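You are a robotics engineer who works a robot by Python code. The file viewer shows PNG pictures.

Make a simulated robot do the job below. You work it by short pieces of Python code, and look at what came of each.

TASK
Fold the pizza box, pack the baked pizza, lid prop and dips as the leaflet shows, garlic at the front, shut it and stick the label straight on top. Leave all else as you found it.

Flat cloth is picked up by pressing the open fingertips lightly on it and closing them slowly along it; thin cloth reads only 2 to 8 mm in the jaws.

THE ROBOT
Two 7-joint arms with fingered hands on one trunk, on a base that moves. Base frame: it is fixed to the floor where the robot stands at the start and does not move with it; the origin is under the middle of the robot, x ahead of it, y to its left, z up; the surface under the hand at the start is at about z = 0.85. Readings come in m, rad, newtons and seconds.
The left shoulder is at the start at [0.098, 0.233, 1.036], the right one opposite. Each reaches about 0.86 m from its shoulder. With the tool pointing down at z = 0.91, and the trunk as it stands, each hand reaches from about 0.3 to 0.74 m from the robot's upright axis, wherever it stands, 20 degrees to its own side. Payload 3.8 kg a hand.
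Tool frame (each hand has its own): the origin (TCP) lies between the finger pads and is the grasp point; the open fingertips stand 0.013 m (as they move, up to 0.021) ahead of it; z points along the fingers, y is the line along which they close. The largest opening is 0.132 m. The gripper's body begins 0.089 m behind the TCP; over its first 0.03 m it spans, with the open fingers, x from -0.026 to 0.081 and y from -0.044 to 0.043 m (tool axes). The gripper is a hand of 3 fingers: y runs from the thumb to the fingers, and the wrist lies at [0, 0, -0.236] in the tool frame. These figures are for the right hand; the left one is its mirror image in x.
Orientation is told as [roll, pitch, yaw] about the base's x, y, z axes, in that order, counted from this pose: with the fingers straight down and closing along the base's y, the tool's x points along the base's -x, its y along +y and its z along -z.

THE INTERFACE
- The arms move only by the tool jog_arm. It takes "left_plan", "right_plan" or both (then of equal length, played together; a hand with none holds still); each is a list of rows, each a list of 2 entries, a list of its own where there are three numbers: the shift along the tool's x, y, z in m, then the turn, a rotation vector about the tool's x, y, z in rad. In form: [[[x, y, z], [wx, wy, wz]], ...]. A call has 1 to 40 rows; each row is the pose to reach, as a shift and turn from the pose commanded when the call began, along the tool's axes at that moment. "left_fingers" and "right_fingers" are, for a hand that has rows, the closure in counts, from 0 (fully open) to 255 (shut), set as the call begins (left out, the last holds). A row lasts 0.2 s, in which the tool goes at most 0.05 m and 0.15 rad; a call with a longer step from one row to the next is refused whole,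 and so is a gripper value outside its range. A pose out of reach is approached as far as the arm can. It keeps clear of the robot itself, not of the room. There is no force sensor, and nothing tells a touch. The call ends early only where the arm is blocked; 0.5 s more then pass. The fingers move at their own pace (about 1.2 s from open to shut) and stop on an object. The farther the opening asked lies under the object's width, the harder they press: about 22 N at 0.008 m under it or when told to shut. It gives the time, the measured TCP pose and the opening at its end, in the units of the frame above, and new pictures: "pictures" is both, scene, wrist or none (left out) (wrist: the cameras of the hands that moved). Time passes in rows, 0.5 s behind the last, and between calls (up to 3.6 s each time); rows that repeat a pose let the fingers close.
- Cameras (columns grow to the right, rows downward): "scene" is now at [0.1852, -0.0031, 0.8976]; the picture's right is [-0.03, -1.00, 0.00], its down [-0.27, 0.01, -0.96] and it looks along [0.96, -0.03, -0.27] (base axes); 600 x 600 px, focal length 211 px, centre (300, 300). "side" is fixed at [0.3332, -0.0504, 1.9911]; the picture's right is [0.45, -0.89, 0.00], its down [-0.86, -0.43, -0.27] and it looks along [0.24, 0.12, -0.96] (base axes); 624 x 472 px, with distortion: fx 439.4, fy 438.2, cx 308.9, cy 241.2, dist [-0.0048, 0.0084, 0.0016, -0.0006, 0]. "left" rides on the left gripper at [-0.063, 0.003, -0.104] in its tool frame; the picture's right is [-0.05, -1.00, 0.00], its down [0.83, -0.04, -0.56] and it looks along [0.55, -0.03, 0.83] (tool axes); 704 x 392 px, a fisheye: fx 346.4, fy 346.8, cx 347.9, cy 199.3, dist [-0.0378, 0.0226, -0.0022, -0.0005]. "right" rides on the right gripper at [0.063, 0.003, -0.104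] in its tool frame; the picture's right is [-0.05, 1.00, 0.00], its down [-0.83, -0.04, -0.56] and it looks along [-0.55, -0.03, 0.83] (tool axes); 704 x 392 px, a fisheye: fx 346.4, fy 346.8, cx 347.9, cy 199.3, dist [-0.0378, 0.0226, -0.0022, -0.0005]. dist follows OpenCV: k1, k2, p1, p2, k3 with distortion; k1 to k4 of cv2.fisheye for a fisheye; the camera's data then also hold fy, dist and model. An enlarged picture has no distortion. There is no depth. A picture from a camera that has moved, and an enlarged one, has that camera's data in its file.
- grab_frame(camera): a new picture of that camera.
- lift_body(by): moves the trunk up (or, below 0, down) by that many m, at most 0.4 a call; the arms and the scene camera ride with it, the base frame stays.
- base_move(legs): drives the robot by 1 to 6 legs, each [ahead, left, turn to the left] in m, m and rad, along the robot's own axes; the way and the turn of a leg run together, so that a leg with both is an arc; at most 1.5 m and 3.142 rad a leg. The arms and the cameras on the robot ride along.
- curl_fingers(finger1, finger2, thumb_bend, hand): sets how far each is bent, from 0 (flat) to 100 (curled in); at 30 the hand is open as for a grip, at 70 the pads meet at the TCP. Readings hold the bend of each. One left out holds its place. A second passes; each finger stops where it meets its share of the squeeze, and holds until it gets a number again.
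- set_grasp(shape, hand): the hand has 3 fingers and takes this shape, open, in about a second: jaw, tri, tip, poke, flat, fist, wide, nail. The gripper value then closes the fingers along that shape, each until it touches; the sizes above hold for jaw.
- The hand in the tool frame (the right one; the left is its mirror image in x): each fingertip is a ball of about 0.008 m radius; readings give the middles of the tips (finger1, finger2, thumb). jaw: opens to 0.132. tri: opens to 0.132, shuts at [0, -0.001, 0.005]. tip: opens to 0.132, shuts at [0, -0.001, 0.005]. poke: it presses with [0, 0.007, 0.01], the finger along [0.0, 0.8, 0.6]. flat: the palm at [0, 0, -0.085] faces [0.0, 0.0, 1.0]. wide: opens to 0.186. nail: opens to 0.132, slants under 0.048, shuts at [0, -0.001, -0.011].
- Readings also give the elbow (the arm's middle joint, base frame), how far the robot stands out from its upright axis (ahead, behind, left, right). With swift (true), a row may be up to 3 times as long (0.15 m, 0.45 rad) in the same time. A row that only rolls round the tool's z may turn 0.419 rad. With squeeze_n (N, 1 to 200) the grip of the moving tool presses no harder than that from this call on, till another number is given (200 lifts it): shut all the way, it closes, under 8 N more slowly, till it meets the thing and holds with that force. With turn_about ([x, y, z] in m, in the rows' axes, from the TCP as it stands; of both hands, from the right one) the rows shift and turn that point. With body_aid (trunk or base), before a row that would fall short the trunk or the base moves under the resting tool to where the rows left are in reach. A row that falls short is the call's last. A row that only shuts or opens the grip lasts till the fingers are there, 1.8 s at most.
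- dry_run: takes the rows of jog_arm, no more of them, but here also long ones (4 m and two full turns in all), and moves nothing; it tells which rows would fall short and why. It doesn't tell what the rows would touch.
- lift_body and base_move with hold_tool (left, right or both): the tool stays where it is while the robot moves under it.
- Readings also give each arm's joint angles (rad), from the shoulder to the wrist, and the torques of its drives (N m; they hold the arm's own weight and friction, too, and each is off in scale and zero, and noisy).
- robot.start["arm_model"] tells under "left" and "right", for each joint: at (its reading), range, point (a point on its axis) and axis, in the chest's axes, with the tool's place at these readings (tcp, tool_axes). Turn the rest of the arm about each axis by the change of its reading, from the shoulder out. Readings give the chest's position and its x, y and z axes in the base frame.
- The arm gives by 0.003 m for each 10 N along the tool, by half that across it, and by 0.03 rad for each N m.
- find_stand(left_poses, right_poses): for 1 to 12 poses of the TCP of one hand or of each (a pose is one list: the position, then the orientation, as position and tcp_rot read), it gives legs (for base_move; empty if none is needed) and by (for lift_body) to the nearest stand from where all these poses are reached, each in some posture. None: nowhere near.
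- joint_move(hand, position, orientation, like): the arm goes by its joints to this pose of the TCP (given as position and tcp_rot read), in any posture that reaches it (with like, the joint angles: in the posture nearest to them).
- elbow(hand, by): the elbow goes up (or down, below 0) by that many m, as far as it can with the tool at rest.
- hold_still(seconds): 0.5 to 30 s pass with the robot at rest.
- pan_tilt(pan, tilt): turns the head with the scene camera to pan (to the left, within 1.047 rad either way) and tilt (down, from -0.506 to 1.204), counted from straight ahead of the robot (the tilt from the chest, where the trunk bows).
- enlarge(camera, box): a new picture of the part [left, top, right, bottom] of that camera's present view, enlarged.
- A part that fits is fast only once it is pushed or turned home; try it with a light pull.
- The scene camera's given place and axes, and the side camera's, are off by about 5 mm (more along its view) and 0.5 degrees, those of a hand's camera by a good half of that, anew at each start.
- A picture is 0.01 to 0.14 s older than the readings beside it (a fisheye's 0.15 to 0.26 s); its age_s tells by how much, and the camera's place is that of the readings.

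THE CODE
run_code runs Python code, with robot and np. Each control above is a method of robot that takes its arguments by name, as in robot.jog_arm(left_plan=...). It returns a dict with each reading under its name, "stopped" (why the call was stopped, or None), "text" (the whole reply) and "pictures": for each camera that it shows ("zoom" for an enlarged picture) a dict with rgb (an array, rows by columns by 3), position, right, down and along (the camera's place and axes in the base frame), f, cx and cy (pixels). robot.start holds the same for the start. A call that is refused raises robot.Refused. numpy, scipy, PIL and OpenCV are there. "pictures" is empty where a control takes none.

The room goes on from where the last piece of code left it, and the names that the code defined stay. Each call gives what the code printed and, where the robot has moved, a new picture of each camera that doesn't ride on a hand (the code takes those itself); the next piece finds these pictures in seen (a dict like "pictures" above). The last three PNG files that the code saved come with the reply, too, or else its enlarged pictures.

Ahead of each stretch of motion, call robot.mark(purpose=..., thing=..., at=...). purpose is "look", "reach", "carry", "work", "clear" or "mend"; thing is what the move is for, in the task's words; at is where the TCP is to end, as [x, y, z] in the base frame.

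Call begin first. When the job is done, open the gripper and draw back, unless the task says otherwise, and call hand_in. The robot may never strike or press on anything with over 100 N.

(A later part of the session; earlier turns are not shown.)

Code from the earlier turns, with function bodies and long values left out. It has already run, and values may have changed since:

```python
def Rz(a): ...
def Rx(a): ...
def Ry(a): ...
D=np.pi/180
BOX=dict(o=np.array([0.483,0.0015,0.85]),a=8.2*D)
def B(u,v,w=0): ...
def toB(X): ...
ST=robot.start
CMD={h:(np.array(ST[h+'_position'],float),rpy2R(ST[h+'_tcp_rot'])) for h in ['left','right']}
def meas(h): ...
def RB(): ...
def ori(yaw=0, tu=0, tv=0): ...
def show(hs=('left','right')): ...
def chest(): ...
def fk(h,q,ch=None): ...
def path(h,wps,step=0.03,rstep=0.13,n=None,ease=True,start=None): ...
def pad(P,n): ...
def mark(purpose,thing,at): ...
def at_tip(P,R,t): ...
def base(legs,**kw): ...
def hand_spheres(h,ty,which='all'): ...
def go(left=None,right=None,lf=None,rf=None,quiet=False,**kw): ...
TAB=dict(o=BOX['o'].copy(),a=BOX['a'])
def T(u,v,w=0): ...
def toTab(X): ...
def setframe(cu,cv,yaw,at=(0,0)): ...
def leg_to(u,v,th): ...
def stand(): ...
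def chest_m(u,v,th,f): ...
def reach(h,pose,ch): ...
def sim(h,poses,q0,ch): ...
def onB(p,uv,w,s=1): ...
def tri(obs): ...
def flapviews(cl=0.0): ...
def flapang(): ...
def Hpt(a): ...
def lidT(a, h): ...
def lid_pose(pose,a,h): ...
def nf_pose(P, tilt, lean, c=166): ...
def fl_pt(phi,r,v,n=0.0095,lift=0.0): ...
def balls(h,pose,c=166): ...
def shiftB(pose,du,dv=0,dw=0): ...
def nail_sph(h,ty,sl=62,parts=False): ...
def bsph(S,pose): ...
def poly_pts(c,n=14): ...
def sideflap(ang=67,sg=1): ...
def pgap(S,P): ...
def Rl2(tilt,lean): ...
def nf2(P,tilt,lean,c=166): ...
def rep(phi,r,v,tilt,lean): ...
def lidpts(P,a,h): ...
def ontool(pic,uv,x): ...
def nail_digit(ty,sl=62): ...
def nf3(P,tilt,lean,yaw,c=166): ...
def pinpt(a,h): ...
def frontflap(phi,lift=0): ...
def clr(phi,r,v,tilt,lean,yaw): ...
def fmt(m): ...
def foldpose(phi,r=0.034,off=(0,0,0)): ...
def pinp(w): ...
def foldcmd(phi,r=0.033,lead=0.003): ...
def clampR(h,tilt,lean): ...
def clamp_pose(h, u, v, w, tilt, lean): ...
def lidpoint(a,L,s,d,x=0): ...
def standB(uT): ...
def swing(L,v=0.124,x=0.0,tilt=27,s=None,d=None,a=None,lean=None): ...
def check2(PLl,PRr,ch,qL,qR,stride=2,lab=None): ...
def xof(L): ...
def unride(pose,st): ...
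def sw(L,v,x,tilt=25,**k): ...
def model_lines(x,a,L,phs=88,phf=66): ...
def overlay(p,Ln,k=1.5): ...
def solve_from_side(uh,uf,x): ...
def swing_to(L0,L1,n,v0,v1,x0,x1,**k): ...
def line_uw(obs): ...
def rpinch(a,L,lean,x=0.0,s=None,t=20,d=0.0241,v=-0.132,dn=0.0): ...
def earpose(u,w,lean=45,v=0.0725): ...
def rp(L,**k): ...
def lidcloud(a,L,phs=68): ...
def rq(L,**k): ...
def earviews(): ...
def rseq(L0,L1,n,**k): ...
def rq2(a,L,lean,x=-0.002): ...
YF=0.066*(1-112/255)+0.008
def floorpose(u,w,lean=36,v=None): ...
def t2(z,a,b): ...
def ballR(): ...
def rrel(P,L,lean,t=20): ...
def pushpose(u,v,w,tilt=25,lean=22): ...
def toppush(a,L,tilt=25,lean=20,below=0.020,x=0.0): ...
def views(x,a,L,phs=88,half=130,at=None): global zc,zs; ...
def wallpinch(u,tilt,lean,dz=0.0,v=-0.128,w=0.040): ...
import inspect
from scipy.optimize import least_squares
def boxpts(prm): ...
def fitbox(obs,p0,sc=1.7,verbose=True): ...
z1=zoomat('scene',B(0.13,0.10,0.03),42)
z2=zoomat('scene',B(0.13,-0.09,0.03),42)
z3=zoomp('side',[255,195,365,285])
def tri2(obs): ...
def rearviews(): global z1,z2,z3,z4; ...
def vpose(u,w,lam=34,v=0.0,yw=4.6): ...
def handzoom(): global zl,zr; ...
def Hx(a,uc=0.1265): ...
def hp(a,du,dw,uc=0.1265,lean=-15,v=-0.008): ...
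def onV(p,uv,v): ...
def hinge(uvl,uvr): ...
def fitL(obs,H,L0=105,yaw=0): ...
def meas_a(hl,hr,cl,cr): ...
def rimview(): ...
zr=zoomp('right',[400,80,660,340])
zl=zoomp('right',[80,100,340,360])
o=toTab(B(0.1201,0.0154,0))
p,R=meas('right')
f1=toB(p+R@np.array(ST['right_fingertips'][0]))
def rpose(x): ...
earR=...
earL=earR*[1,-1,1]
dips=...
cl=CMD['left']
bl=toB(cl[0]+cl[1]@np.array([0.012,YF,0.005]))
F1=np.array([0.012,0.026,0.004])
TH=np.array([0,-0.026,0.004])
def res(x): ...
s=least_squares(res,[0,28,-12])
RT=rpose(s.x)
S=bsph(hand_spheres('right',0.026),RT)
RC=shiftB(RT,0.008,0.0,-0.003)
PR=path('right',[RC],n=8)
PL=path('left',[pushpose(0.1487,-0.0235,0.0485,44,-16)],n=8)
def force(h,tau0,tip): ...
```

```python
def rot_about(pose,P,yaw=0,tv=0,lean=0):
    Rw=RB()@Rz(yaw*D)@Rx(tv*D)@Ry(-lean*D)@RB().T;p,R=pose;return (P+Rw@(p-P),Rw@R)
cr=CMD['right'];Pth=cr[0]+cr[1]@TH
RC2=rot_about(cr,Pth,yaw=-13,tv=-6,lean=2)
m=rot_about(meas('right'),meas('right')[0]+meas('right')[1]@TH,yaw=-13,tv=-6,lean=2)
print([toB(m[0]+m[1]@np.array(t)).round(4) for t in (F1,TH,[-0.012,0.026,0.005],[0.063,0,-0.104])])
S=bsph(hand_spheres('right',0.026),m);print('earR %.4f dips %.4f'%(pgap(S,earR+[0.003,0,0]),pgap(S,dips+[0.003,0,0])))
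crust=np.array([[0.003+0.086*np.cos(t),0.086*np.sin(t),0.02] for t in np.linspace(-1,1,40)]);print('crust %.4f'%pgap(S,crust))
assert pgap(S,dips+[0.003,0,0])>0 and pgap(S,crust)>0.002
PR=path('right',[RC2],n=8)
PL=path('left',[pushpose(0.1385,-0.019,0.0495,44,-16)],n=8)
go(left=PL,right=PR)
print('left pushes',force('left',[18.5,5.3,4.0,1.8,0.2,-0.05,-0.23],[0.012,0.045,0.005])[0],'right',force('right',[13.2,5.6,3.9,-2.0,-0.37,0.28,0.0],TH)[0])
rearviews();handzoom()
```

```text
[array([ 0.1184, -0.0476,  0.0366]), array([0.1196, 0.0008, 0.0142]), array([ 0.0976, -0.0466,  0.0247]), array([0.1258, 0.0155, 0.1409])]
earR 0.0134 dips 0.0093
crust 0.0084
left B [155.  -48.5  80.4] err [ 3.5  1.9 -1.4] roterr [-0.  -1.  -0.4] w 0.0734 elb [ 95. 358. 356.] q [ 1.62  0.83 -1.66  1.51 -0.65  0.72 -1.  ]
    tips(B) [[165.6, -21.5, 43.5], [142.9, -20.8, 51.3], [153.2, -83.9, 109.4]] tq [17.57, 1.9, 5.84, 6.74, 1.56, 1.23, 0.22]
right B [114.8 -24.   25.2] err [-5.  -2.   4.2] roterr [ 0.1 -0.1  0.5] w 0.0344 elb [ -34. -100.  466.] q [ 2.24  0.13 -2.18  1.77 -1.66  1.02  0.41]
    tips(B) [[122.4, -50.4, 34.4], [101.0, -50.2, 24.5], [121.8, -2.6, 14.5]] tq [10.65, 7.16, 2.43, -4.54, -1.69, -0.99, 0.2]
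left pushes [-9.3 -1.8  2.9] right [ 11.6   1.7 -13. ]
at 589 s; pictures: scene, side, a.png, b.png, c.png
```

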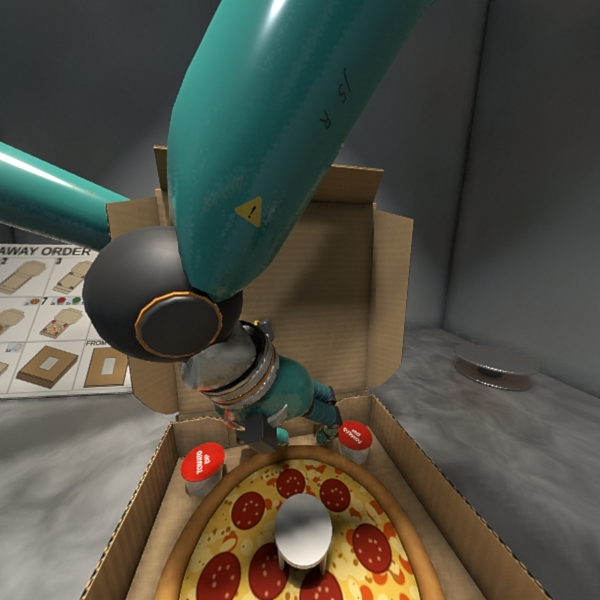

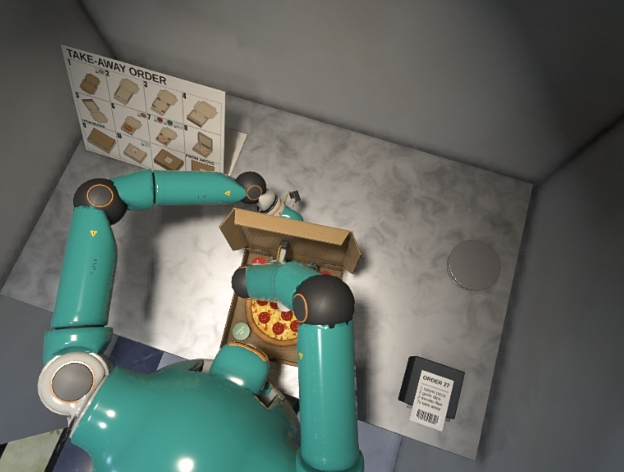

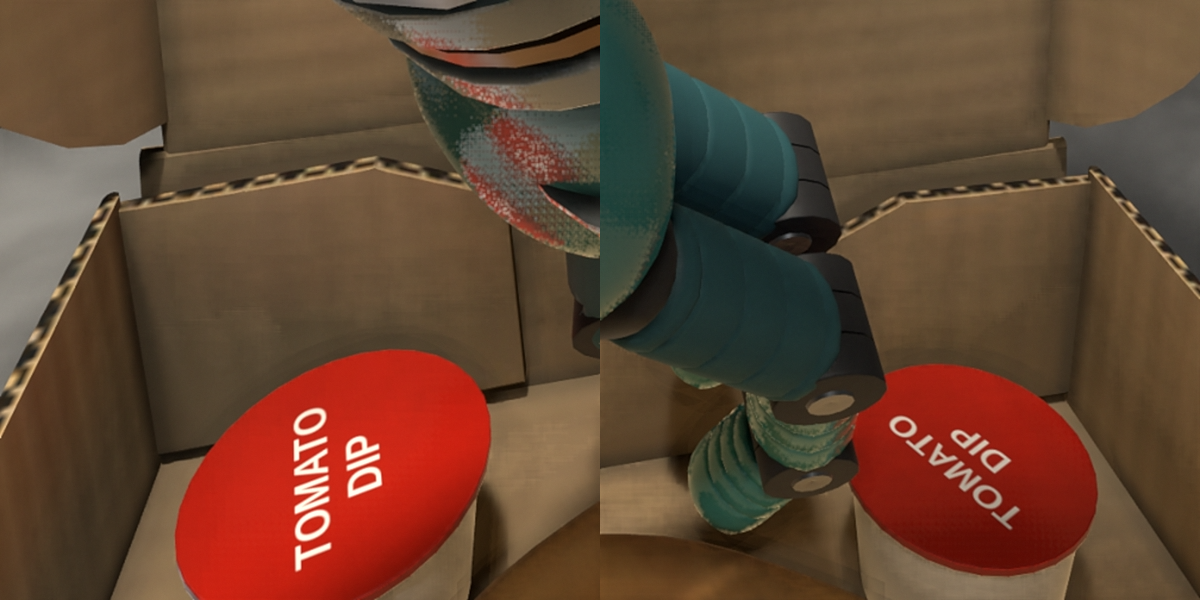

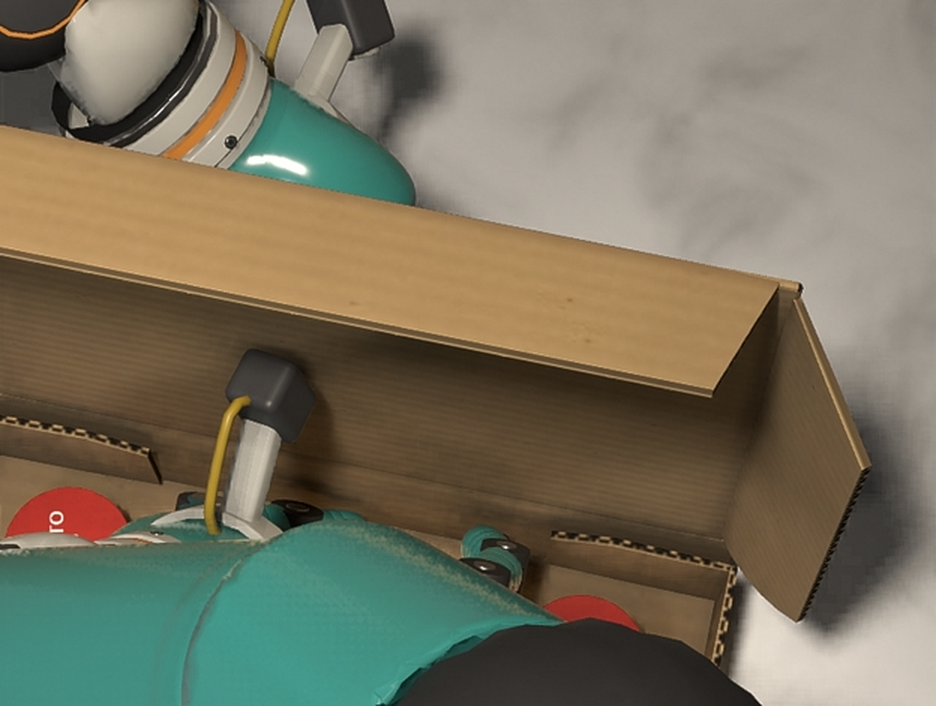

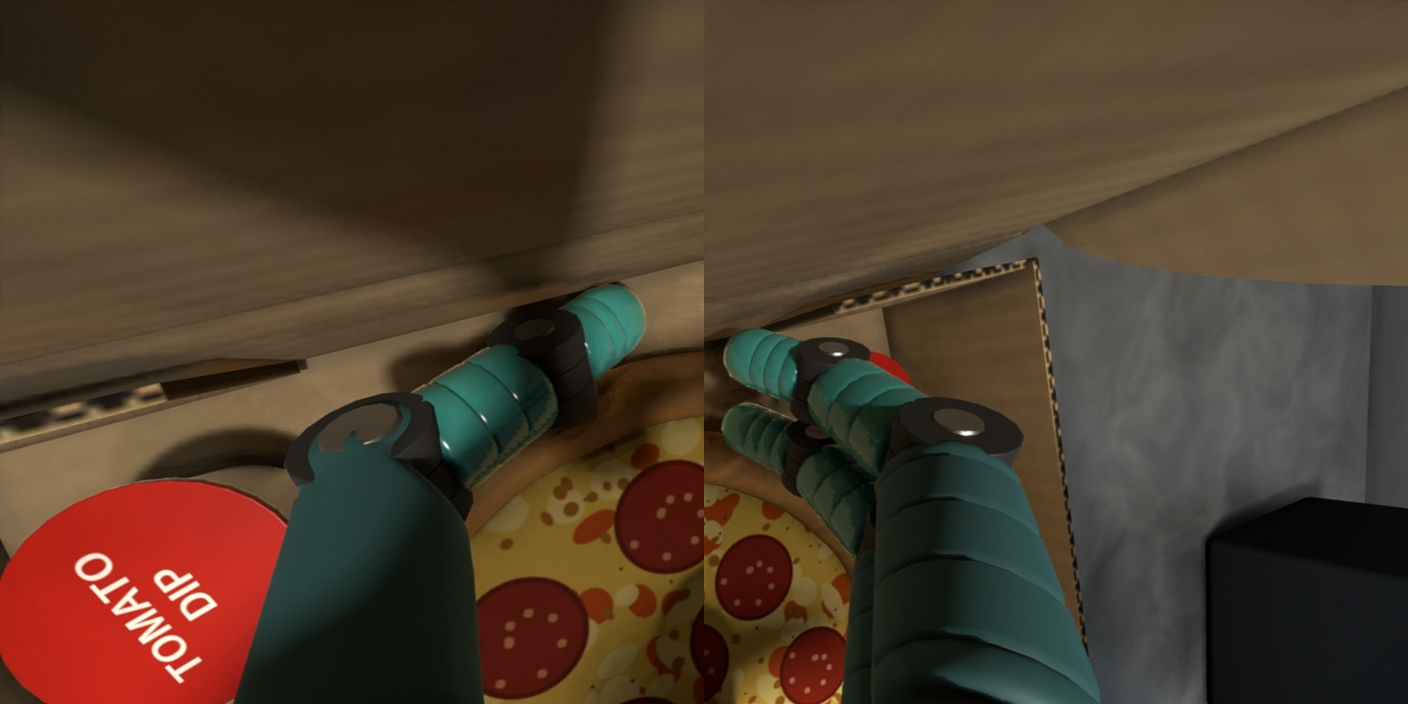

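```python
cr=CMD['right'];Pth=cr[0]+cr[1]@TH
PR=path('right',[shiftB(rot_about(cr,Pth,yaw=-4,lean=3),0.001,0,0)],n=6)
PL=path('left',[pushpose(0.1285,-0.0195,0.050,44,-19)],n=6)
go(left=PL,right=PR)
print('left pushes',force('left',[18.5,5.3,4.0,1.8,0.2,-0.05,-0.23],[0.012,0.045,0.005])[0],'right',force('right',[13.2,5.6,3.9,-2.0,-0.37,0.28,0.0],TH)[0])
rearviews();handzoom()
```

```text
left B [149.9 -49.8  83.4] err [8.4 1.6 1.5] roterr [-0.3 -2.   0. ] w 0.0735 elb [ 95. 355. 350.] q [ 1.61  0.82 -1.63  1.48 -0.63  0.77 -1.03]
    tips(B) [[160.6, -23.2, 46.2], [138.6, -19.5, 52.3], [147.8, -85.0, 112.5]] tq [15.69, -0.67, 3.37, 10.39, 2.02, 3.63, 0.54]
right B [110.7 -22.3  26.4] err [-8.  -1.   5.8] roterr [0.1 0.3 0.3] w 0.0355 elb [-37. -84. 460.] q [ 2.24  0.09 -2.19  1.76 -1.64  1.04  0.5 ]
    tips(B) [[116.0, -49.1, 36.0], [94.2, -47.4, 24.9], [119.7, -1.5, 16.0]] tq [9.27, 6.56, 1.08, -5.5, -1.89, -1.05, 0.31]
left pushes [-18.1   2.4   1.6] right [ 15.8   0.2 -18.3]
at 590 s; pictures: scene, side, a.png, b.png, c.png
```

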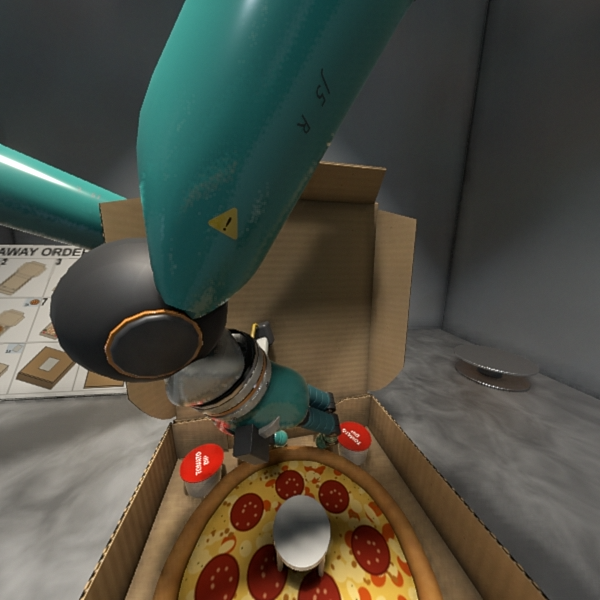

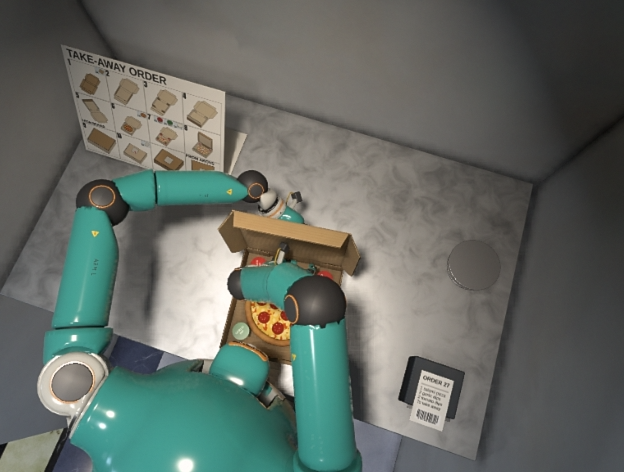

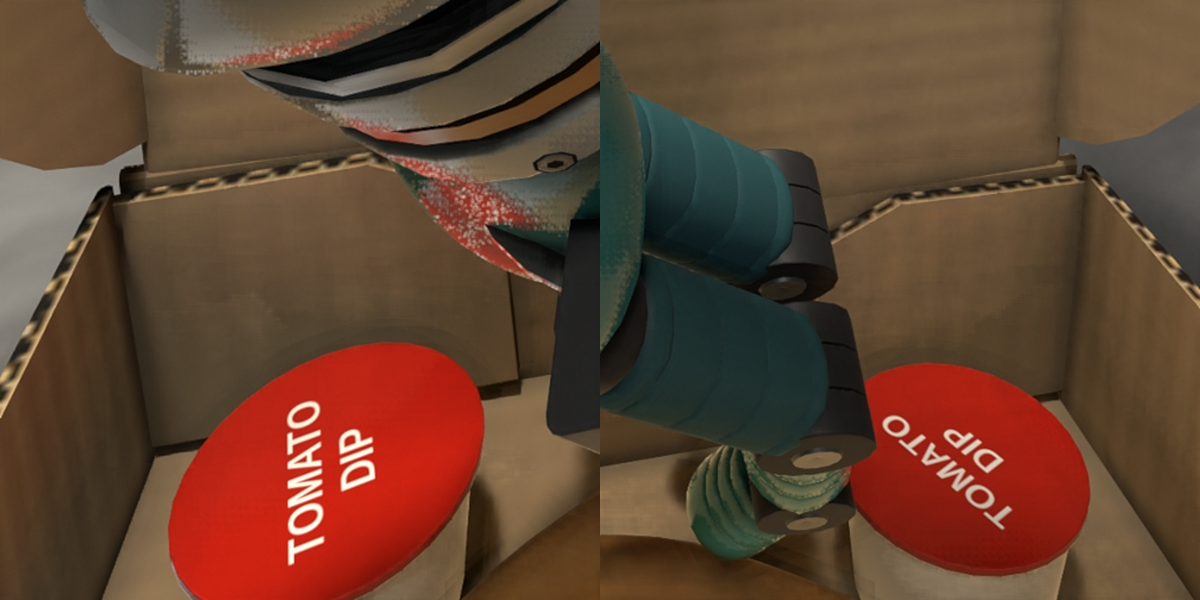

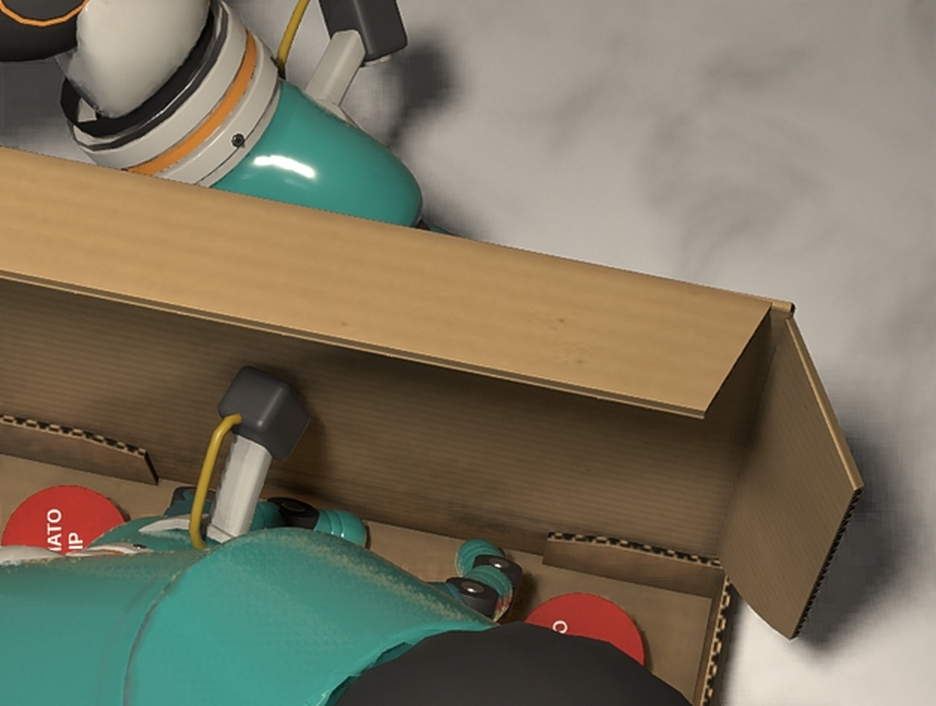

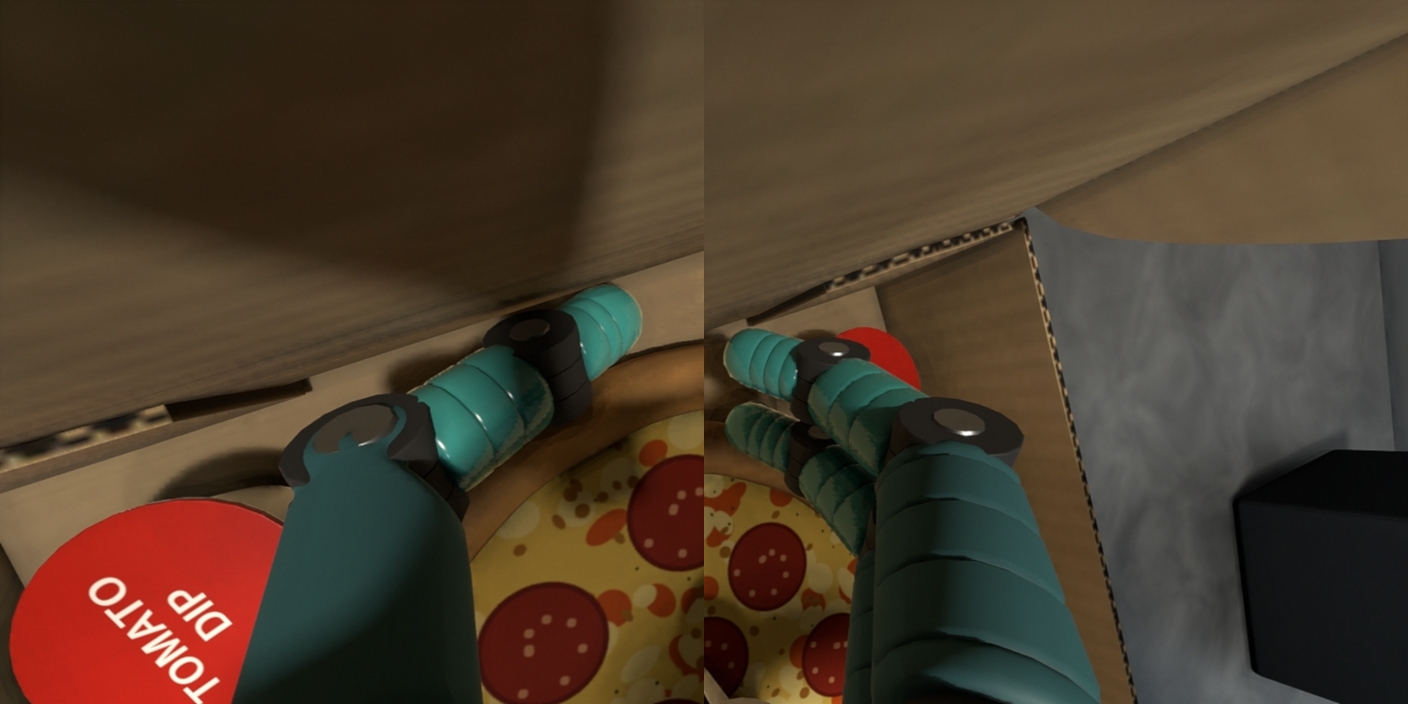

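```python
wl_=onB(z1,(106,188),0.054);wr_=onB(z2,(486,167),0.054);print(wl_.round(4),wr_.round(4),onB(zr,(1024-704,219),0.054).round(4),onB(z3,(728,580),0.054,1.5).round(4))
def hsph(h,ty):
    S=hand_spheres(h,ty);return S[:-1]   # the small side block has no collision
HL4=hsph('left',YF);THL=np.array([0,-YF,0.004]);FL=np.array([0.012,YF,0.005])
def thpose(u,v,w,tilt,lean,yaw): return at_tip(B(u,v,w),ori(yaw,lean,-tilt),THL)
def aofL(L): return 50+(L-63)*0.5
def restL(pose,S0=HL4):
    S=bsph(S0,pose)
    for L in np.arange(100,60,-1.0):
        if pgap(S,np.vstack(list(lidcloud(aofL(L),L,55).values())))<0: return L
    return 60
WL=[thpose(0.171,-0.082,0.115,44,-17,-3),thpose(0.181,-0.005,0.19,30,-12,-12),thpose(0.189,0.066,0.272,15,-4,-8),thpose(0.189,0.076,0.274,12,2,13)]
PL=path('left',[WL[0]],n=6);PL+=path('left',WL[1:],step=0.025,rstep=0.12,start=WL[0]);print(len(PL))
print([int(restL(p)) for p in PL[5:]])
e=PL[-1];print([toB(e[0]+e[1]@t).round(4) for t in (FL,THL,FL*[-1,1,1])])
print('clamp target',lidpoint(61,84,0.21,0.016).round(4))
a=sim('left',PL,ST['left_joint angles'],chest());print(max(x[1] for x in a),a[-1][0].round(2),a[-1][2].round(2))
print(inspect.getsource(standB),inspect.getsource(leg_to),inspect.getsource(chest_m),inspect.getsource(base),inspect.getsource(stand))
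```

```text
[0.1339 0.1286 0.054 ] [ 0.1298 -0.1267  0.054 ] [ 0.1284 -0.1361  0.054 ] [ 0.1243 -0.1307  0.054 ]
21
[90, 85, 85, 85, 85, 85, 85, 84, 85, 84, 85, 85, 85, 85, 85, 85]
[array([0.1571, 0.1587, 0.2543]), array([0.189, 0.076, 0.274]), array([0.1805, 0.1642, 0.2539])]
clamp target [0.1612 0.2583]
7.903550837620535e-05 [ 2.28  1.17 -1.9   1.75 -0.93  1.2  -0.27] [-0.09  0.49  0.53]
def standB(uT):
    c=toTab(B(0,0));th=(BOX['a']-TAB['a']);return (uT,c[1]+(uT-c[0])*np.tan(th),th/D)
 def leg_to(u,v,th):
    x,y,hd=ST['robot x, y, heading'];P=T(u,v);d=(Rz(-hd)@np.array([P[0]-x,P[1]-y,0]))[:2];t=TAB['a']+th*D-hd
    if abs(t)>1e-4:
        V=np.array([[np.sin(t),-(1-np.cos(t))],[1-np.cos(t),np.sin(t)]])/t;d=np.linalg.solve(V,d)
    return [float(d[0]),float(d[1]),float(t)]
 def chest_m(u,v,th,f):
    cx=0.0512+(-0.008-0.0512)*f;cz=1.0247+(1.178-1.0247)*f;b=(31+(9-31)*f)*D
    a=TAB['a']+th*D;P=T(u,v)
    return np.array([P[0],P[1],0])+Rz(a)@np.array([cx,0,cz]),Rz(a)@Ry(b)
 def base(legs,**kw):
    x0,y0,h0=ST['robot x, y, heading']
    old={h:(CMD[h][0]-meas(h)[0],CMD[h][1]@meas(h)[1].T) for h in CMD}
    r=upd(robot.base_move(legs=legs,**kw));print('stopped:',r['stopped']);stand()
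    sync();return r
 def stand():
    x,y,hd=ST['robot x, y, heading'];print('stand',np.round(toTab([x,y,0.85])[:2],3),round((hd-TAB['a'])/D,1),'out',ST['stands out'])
at 590 s; pictures: none, as the robot has not moved
```

```python
BOX['o']=B(0.002,0,0)
WL=[thpose(0.170,-0.082,0.115,44,-17,-3),thpose(0.181,-0.005,0.19,30,-12,-12),thpose(0.190,0.067,0.274,15,-4,-8),thpose(0.190,0.077,0.277,12,2,11)]
PL=path('left',[WL[0]],n=6);PL+=path('left',WL[1:],step=0.025,rstep=0.12,start=WL[0])
cr=CMD['right']
un=shiftB(cr,-0.008,0,0.003)
PRa=path('right',[un],n=6)
preR=clamp_pose('right',0.153,0.168,0.2575,22,14)
WR=[shiftB(cr,-0.035,0.005,0.075),(B(0.035,-0.09,0.17),ori(140,18,0)),(B(0.08,-0.205,0.23),ori(105,14,18)),clamp_pose('right',0.135,0.185,0.2575,22,14),preR]
PRb=path('right',WR,step=0.035,rstep=0.14,start=un);print(len(PL),len(PRb))
PRx=PRa+[un]*(len(PL)-12)+PRb;PLx=pad(PL,len(PRx));print(len(PRx))
LC=np.vstack(list(lidcloud(61,85,55).values()))
print([round(pgap(bsph(hsph('right',0.026),p),LC)*1e3) for p in PRx[5::2]])
print([round(pgap(bsph(hsph('right',0.074),p),LC)*1e3) for p in PRx[-14:]])
qL1,qR1=check2(PLx,PRx,chest(),ST['left_joint angles'],ST['right_joint angles'],6)
```

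```text
21 20
35
[3, 3, 3, 3, 3, 24, 54, 70, 70, 73, 55, 40, 44, 39, 43]
[64, 70, 73, 68, 42, 11, 9, 29, 46, 67, 60, 39, 25, 15]
0 R e0.000 d0.450 [-0.07 -0.01  0.46] [ 2.2  0.1 -2.2  1.7 -1.6  1.   0.5] | L e0.000 d0.504 [0.   0.44 0.35] [ 1.6  0.8 -1.6  1.5 -0.6  0.8 -1. ] gap 0.010 body 0.023 minv -0.135 leaf 0.168
6 R e0.000 d0.444 [-0.07 -0.01  0.46] [ 2.2  0.1 -2.2  1.8 -1.6  1.1  0.5] | L e0.000 d0.517 [0.   0.44 0.36] [ 1.6  0.8 -1.6  1.4 -0.6  0.9 -1.1] gap 0.040 body 0.022 minv -0.135 leaf 0.153
12 R e0.000 d0.444 [-0.07 -0.01  0.46] [ 2.2  0.1 -2.2  1.8 -1.6  1.1  0.5] | L e0.000 d0.490 [-0.03  0.48  0.45] [ 1.9  1.  -1.7  1.5 -0.8  1.1 -0.9] gap 0.076 body 0.022 minv -0.135 leaf 0.174
18 R e0.000 d0.395 [-0.09 -0.05  0.54] [ 2.4  0.3 -2.1  2.  -1.5  1.1  0.5] | L e0.000 d0.464 [-0.08  0.49  0.52] [ 2.2  1.1 -1.8  1.7 -0.9  1.2 -0.5] gap 0.093 body 0.039 minv -0.149 leaf 0.194
24 R e0.000 d0.308 [-0.17 -0.29  0.56] [ 2.4  1.1 -2.1  2.3 -1.4  0.8  0.6] | L e0.000 d0.448 [-0.09  0.49  0.53] [ 2.3  1.2 -1.9  1.7 -0.9  1.2 -0.3] gap 0.162 body 0.075 minv -0.345 leaf 0.212
30 R e0.000 d0.438 [-0.19 -0.35  0.52] [ 2.3  1.3 -2.1  1.8 -0.8  1.   0.3] | L e0.000 d0.448 [-0.09  0.49  0.53] [ 2.3  1.2 -1.9  1.7 -0.9  1.2 -0.3] gap 0.235 body 0.173 minv -0.403 leaf 0.212
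34 R e0.000 d0.529 [-0.12 -0.29  0.51] [ 2.2  1.  -2.   1.3 -0.7  1.1  0.3] | L e0.000 d0.448 [-0.09  0.49  0.53] [ 2.3  1.2 -1.9  1.7 -0.9  1.2 -0.3] gap 0.203 body 0.157 minv -0.339 leaf 0.212
at 590 s; pictures: none, as the robot has not moved
```

```python
def cl_left(u,v,w,tilt,lean,yaw=90): return at_tip(B(u,v,w),ori(yaw,lean,-tilt),FL)
def swing2(L,v,a=None,s=0.21,d=0.024,x=0.0,tilt=24,lean=None):
    a=np.interp(L,[85,100,115,128,140],[61,70,81,88,90]) if a is None else a
    P=lidpoint(a,L,s,d,x);ln=np.interp(L,[85,110,140,168],[12,16,16,14]) if lean is None else lean
    return cl_left(P[0],v,P[1],tilt,ln),clamp_pose('right',P[0],v,P[1],tilt,ln)
for stn in [(-0.47,0.04,3.0),(-0.47,0.07,0.0)]:
    ch2=chest_m(*stn,1.0);print(stn,'BOX',toB(T(stn[0],stn[1])).round(3))
    Ls=[85,100,115,130,145,160,168];SW=[swing2(L,0.130) for L in Ls]
    check2([PLx[-1]]+[p[0] for p in SW],[PRx[-1]]+[p[1] for p in SW],ch2,qL1,qR1,2,lab=[0]+Ls)
    hd=toB(ch2[0]+ch2[1]@np.array([0.185,0,-0.09]));print('head',hd.round(3),[round(float(np.linalg.norm(np.vstack(list(lidcloud(90,L).values()))-hd,axis=1).min()-0.062),3) for L in (130,145,160)])
```

```text
(-0.47, 0.04, 3.0) BOX [-0.428  0.019  0.   ]
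0 R e0.000 d0.599 [-0.13 -0.25  0.47] [ 2.1  0.8 -2.   0.8 -0.6  1.2  0.2] | L e0.000 d0.577 [-0.17  0.38  0.49] [ 2.1  0.8 -1.8  1.  -0.9  1.4 -0.8] gap 0.203 body 0.132 minv -0.307 leaf 0.212
100 R e0.000 d0.529 [-0.17 -0.31  0.51] [ 2.2  1.  -2.   1.3 -0.7  1.   0.4] | L e0.000 d0.465 [-0.26  0.47  0.53] [ 2.3  1.2 -2.1  1.6 -0.8  0.9  0.7] gap 0.239 body 0.152 minv -0.358 leaf 0.214
130 R e0.000 d0.404 [-0.22 -0.37  0.54] [ 2.4  1.2 -2.2  1.9 -0.9  0.7  0.7] | L e0.000 d0.339 [-0.31  0.5   0.54] [ 2.5  1.4 -2.3  2.2 -1.1  0.6  1.1] gap 0.239 body 0.157 minv -0.418 leaf 0.284
160 R e0.000 d0.351 [-0.21 -0.35  0.53] [ 2.3  1.1 -2.4  2.1 -1.1  0.3  0.9] | L e0.000 d0.288 [-0.28  0.48  0.53] [ 2.4  1.2 -2.5  2.4 -1.8  0.3  1.7] gap 0.239 body 0.124 minv -0.407 leaf 0.285
168 R e0.000 d0.352 [-0.19 -0.34  0.52] [ 2.3  1.1 -2.5  2.1 -1.2  0.2  1. ] | L e0.000 d0.290 [-0.26  0.49  0.51] [ 2.3  1.2 -2.5  2.4 -2.   0.4  1.9] gap 0.239 body 0.124 minv -0.391 leaf 0.278
head [-0.268  0.007  0.21 ] [0.131, 0.093, 0.101]
(-0.47, 0.07, 0.0) BOX [-0.424  0.049  0.   ]
0 R e0.000 d0.610 [-0.14 -0.22  0.46] [ 2.   0.7 -1.9  0.6 -0.6  1.3  0.1] | L e0.000 d0.566 [-0.16  0.4   0.49] [ 2.1  0.9 -1.8  1.1 -0.9  1.4 -0.7] gap 0.203 body 0.125 minv -0.275 leaf 0.212
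100 R e0.000 d0.540 [-0.18 -0.29  0.51] [ 2.2  1.  -2.   1.2 -0.6  1.   0.4] | L e0.000 d0.451 [-0.25  0.49  0.54] [ 2.4  1.2 -2.1  1.7 -0.8  0.8  0.8] gap 0.239 body 0.150 minv -0.338 leaf 0.214
130 R e0.000 d0.415 [-0.24 -0.35  0.53] [ 2.3  1.2 -2.2  1.9 -0.8  0.7  0.6] | L e0.000 d0.325 [-0.29  0.51  0.56] [ 2.6  1.3 -2.4  2.2 -1.2  0.6  1.2] gap 0.239 body 0.140 minv -0.405 leaf 0.284
160 R e0.000 d0.363 [-0.23 -0.35  0.51] [ 2.3  1.2 -2.3  2.1 -1.1  0.4  0.8] | L e0.000 d0.274 [-0.25  0.5   0.53] [ 2.4  1.2 -2.5  2.4 -2.   0.4  1.9] gap 0.239 body 0.106 minv -0.405 leaf 0.285
168 R e0.000 d0.364 [-0.22 -0.34  0.5 ] [ 2.2  1.1 -2.4  2.1 -1.1  0.3  0.8] | L e0.000 d0.277 [-0.23  0.51  0.5 ] [ 2.2  1.2 -2.4  2.4 -2.2  0.4  2.1] gap 0.239 body 0.105 minv -0.397 leaf 0.278
head [-0.265  0.028  0.21 ] [0.128, 0.09, 0.099]
at 590 s; pictures: none, as the robot has not moved
```

```python
FR=np.array([-0.012,YF,0.005])
def cl_right(u,v,w,tilt,lean,yaw=90): return at_tip(B(u,-v,w),ori(yaw,lean,tilt),FR)
out1=shiftB(cr,-0.040,0.005,0.075)
PRx=PRa+[un]*(len(PL)-12)+path('right',[shiftB(cr,-0.016,0.002,0.025),out1],n=6,start=un)
assert len(PRx)==len(PL)
mark('reach',"lid's side flaps",PL[-1][0])
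go(left=PL,right=PRx)
views(0,61,85,55,at=(0.12,0,0.13),half=190)
```

```text
left B [183.4 121.4 272.2] err [2.1 0.4 0.8] roterr [-0.2 -0.1 -0.2] w 0.0743 elb [  9. 421. 533.] q [ 2.27  1.16 -1.89  1.73 -0.93  1.22 -0.33]
    tips(B) [[186.5, 165.9, 257.8], [163.0, 161.8, 257.7], [192.1, 76.9, 278.2]] tq [14.83, 0.38, 3.78, -0.91, -0.23, -0.08, -0.22]
right B [ 74.8 -17.9  95.5] err [-1.9 -1.6 -0.1] roterr [-0.  -0.1 -0.3] w 0.0367 elb [-65. -94. 520.] q [ 2.39  0.19 -2.08  1.93 -1.55  1.12  0.52]
    tips(B) [[79.8, -44.8, 105.2], [58.8, -41.8, 93.8], [84.9, 4.4, 83.3]] tq [11.85, 8.01, 3.4, -2.34, -0.2, 0.55, -0.03]
at 595 s; pictures: scene, side, a.png, b.png, c.png
```

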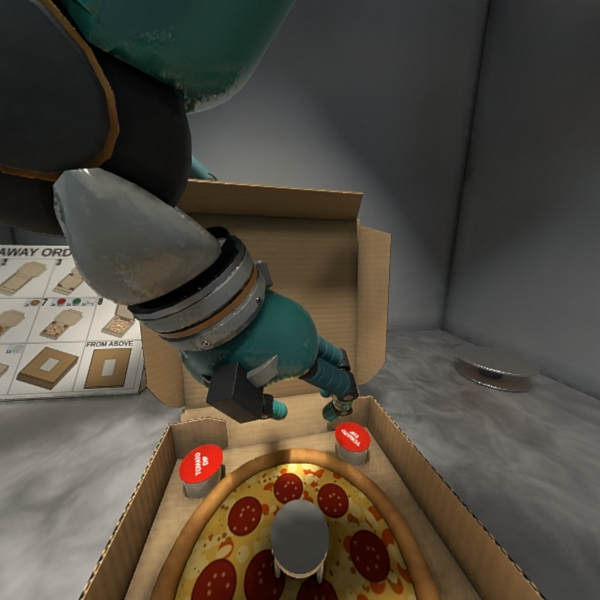

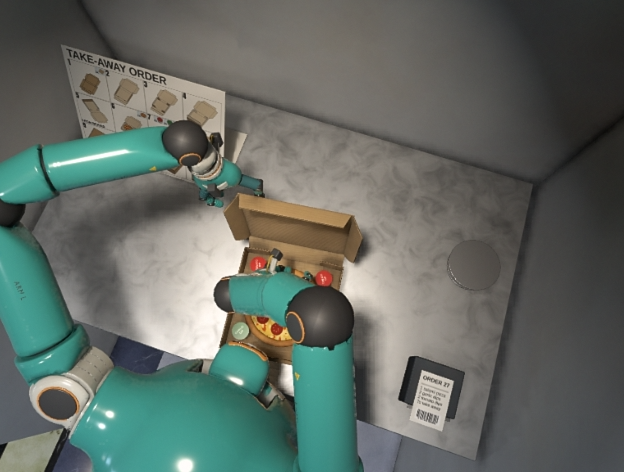

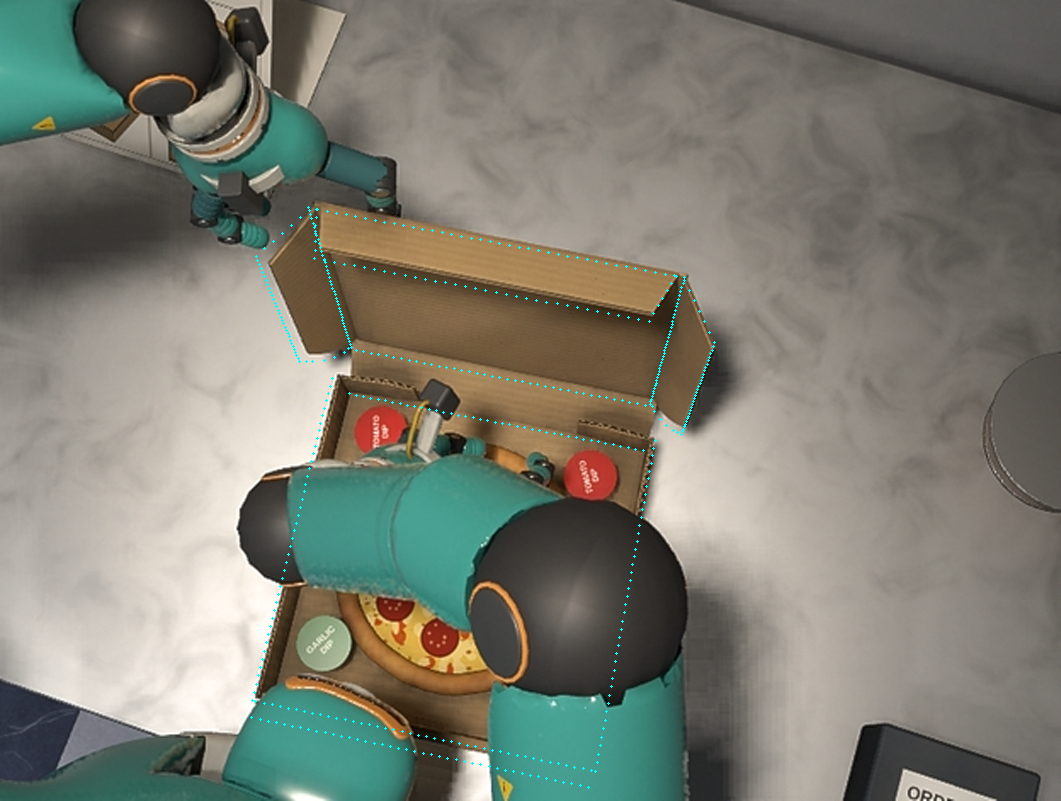

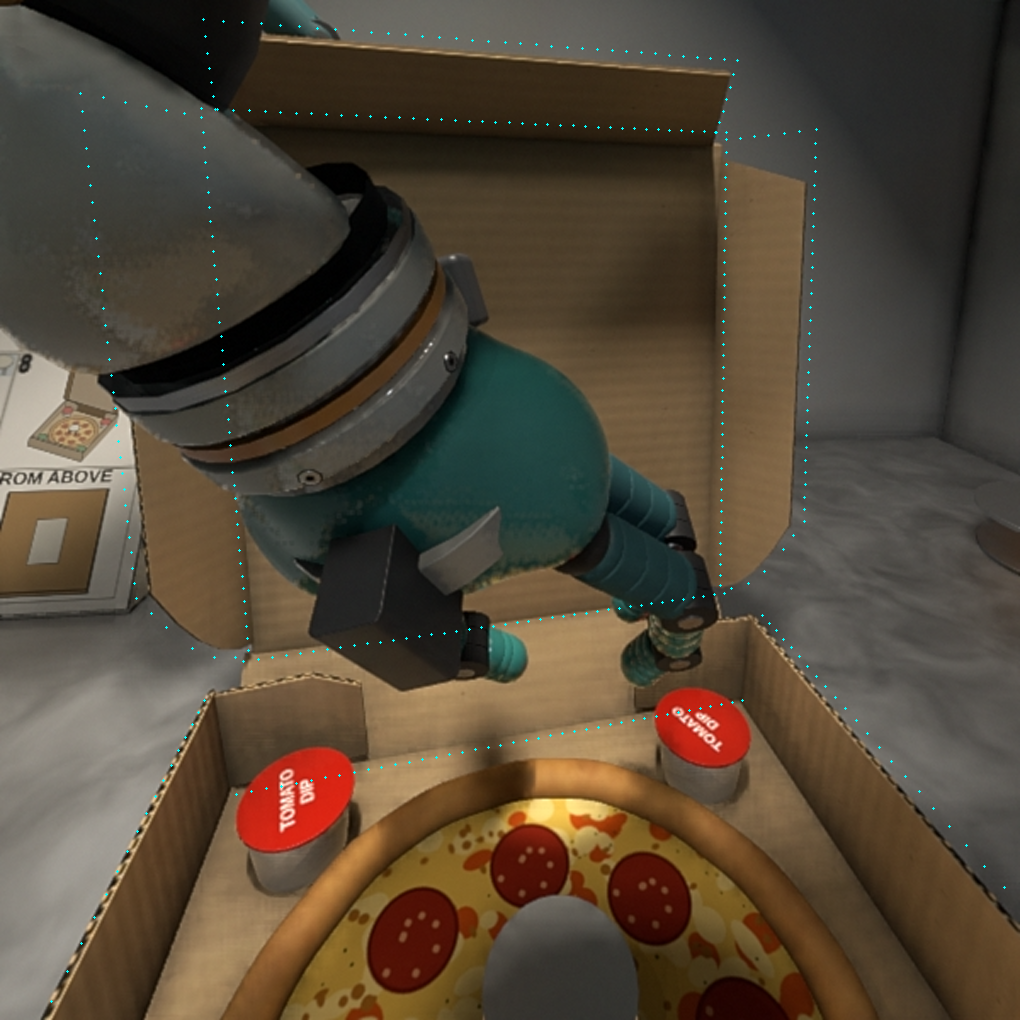

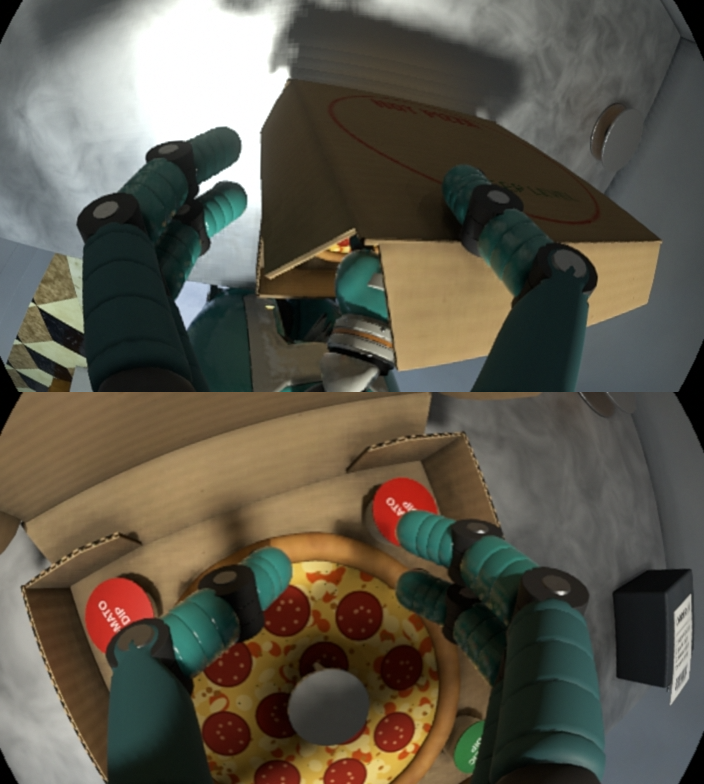

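```python
preR=cl_right(0.153,0.170,0.2545,22,14)
WR=[(B(0.045,-0.10,0.17),ori(140,18,0)),(B(0.085,-0.205,0.225),ori(105,14,18)),cl_right(0.135,0.188,0.2525,22,14),preR]
PR=path('right',WR,step=0.04,rstep=0.145);print(len(PR))
cl_=[round(pgap(bsph(hsph('right',YF),p),LC)*1e3) for p in PR];print(cl_);assert min(cl_)>12
a=sim('right',PR,ST['right_joint angles'],chest());print('elbow v',min(x[2][1] for x in a));assert min(x[2][1] for x in a)>-0.39
mark('reach',"lid's side flaps",preR[0])
go(right=PR,rf=112)
STN=(-0.452,0.042,3.0);lg=leg_to(*STN);print(lg)
ch2=chest_m(*STN,1.0);print(reach('left',CMD['left'],ch2)[0],reach('right',CMD['right'],ch2)[0])
keep={h:CMD[h] for h in CMD}
r=base([lg],hold_tool='both');show()
views(0,59,84,58,at=(0.12,0,0.13),half=130)
```

```text
16
[59, 64, 68, 68, 65, 61, 67, 51, 31, 27, 30, 37, 51, 44, 29, 16]
elbow v -0.36535356023452586
right B [ 192.8 -188.2  265.5] err [-2.6 -1.2  0.9] roterr [-0.2  0.2  0. ] w 0.073 elb [-146. -369.  515.] q [ 2.2   1.09 -1.99  1.48 -0.71  1.02  0.36]
    tips(B) [[150.4, -193.7, 246.4], [150.1, -171.6, 254.9], [238.1, -191.4, 271.8]] tq [14.58, 1.67, 5.73, -2.74, 0.08, -0.39, 0.04]
[-0.09177490129940505, -0.06882284434327002, 0.1424768762233649]
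0.5593743014621619 0.5517007918222069
stopped: None
stand [-0.451  0.042] 3.1 out [0.679, 0.28, 0.415, 0.44]
left B [183.4 121.5 272.1] err [0. 0. 0.] roterr [0. 0. 0.] w 0.0743 elb [-82. 328. 494.] q [ 2.13  0.87 -1.83  1.1  -0.85  1.39 -0.76]
    tips(B) [[186.4, 166.0, 257.6], [162.9, 161.8, 257.5], [192.3, 77.0, 278.1]] tq [18.63, 3.95, 3.15, -0.37, -0.22, -0.13, -0.18]
right B [ 193.1 -188.4  265.9] err [0. 0. 0.] roterr [0. 0. 0.] w 0.073 elb [-149. -366.  499.] q [ 2.16  0.96 -2.01  1.17 -0.64  1.06  0.34]
    tips(B) [[150.9, -194.0, 246.5], [150.4, -171.9, 255.2], [238.3, -191.5, 272.5]] tq [15.91, 2.76, 5.18, -3.1, 0.22, -0.35, 0.01]
at 602 s; pictures: scene, side, a.png, b.png, c.png
```

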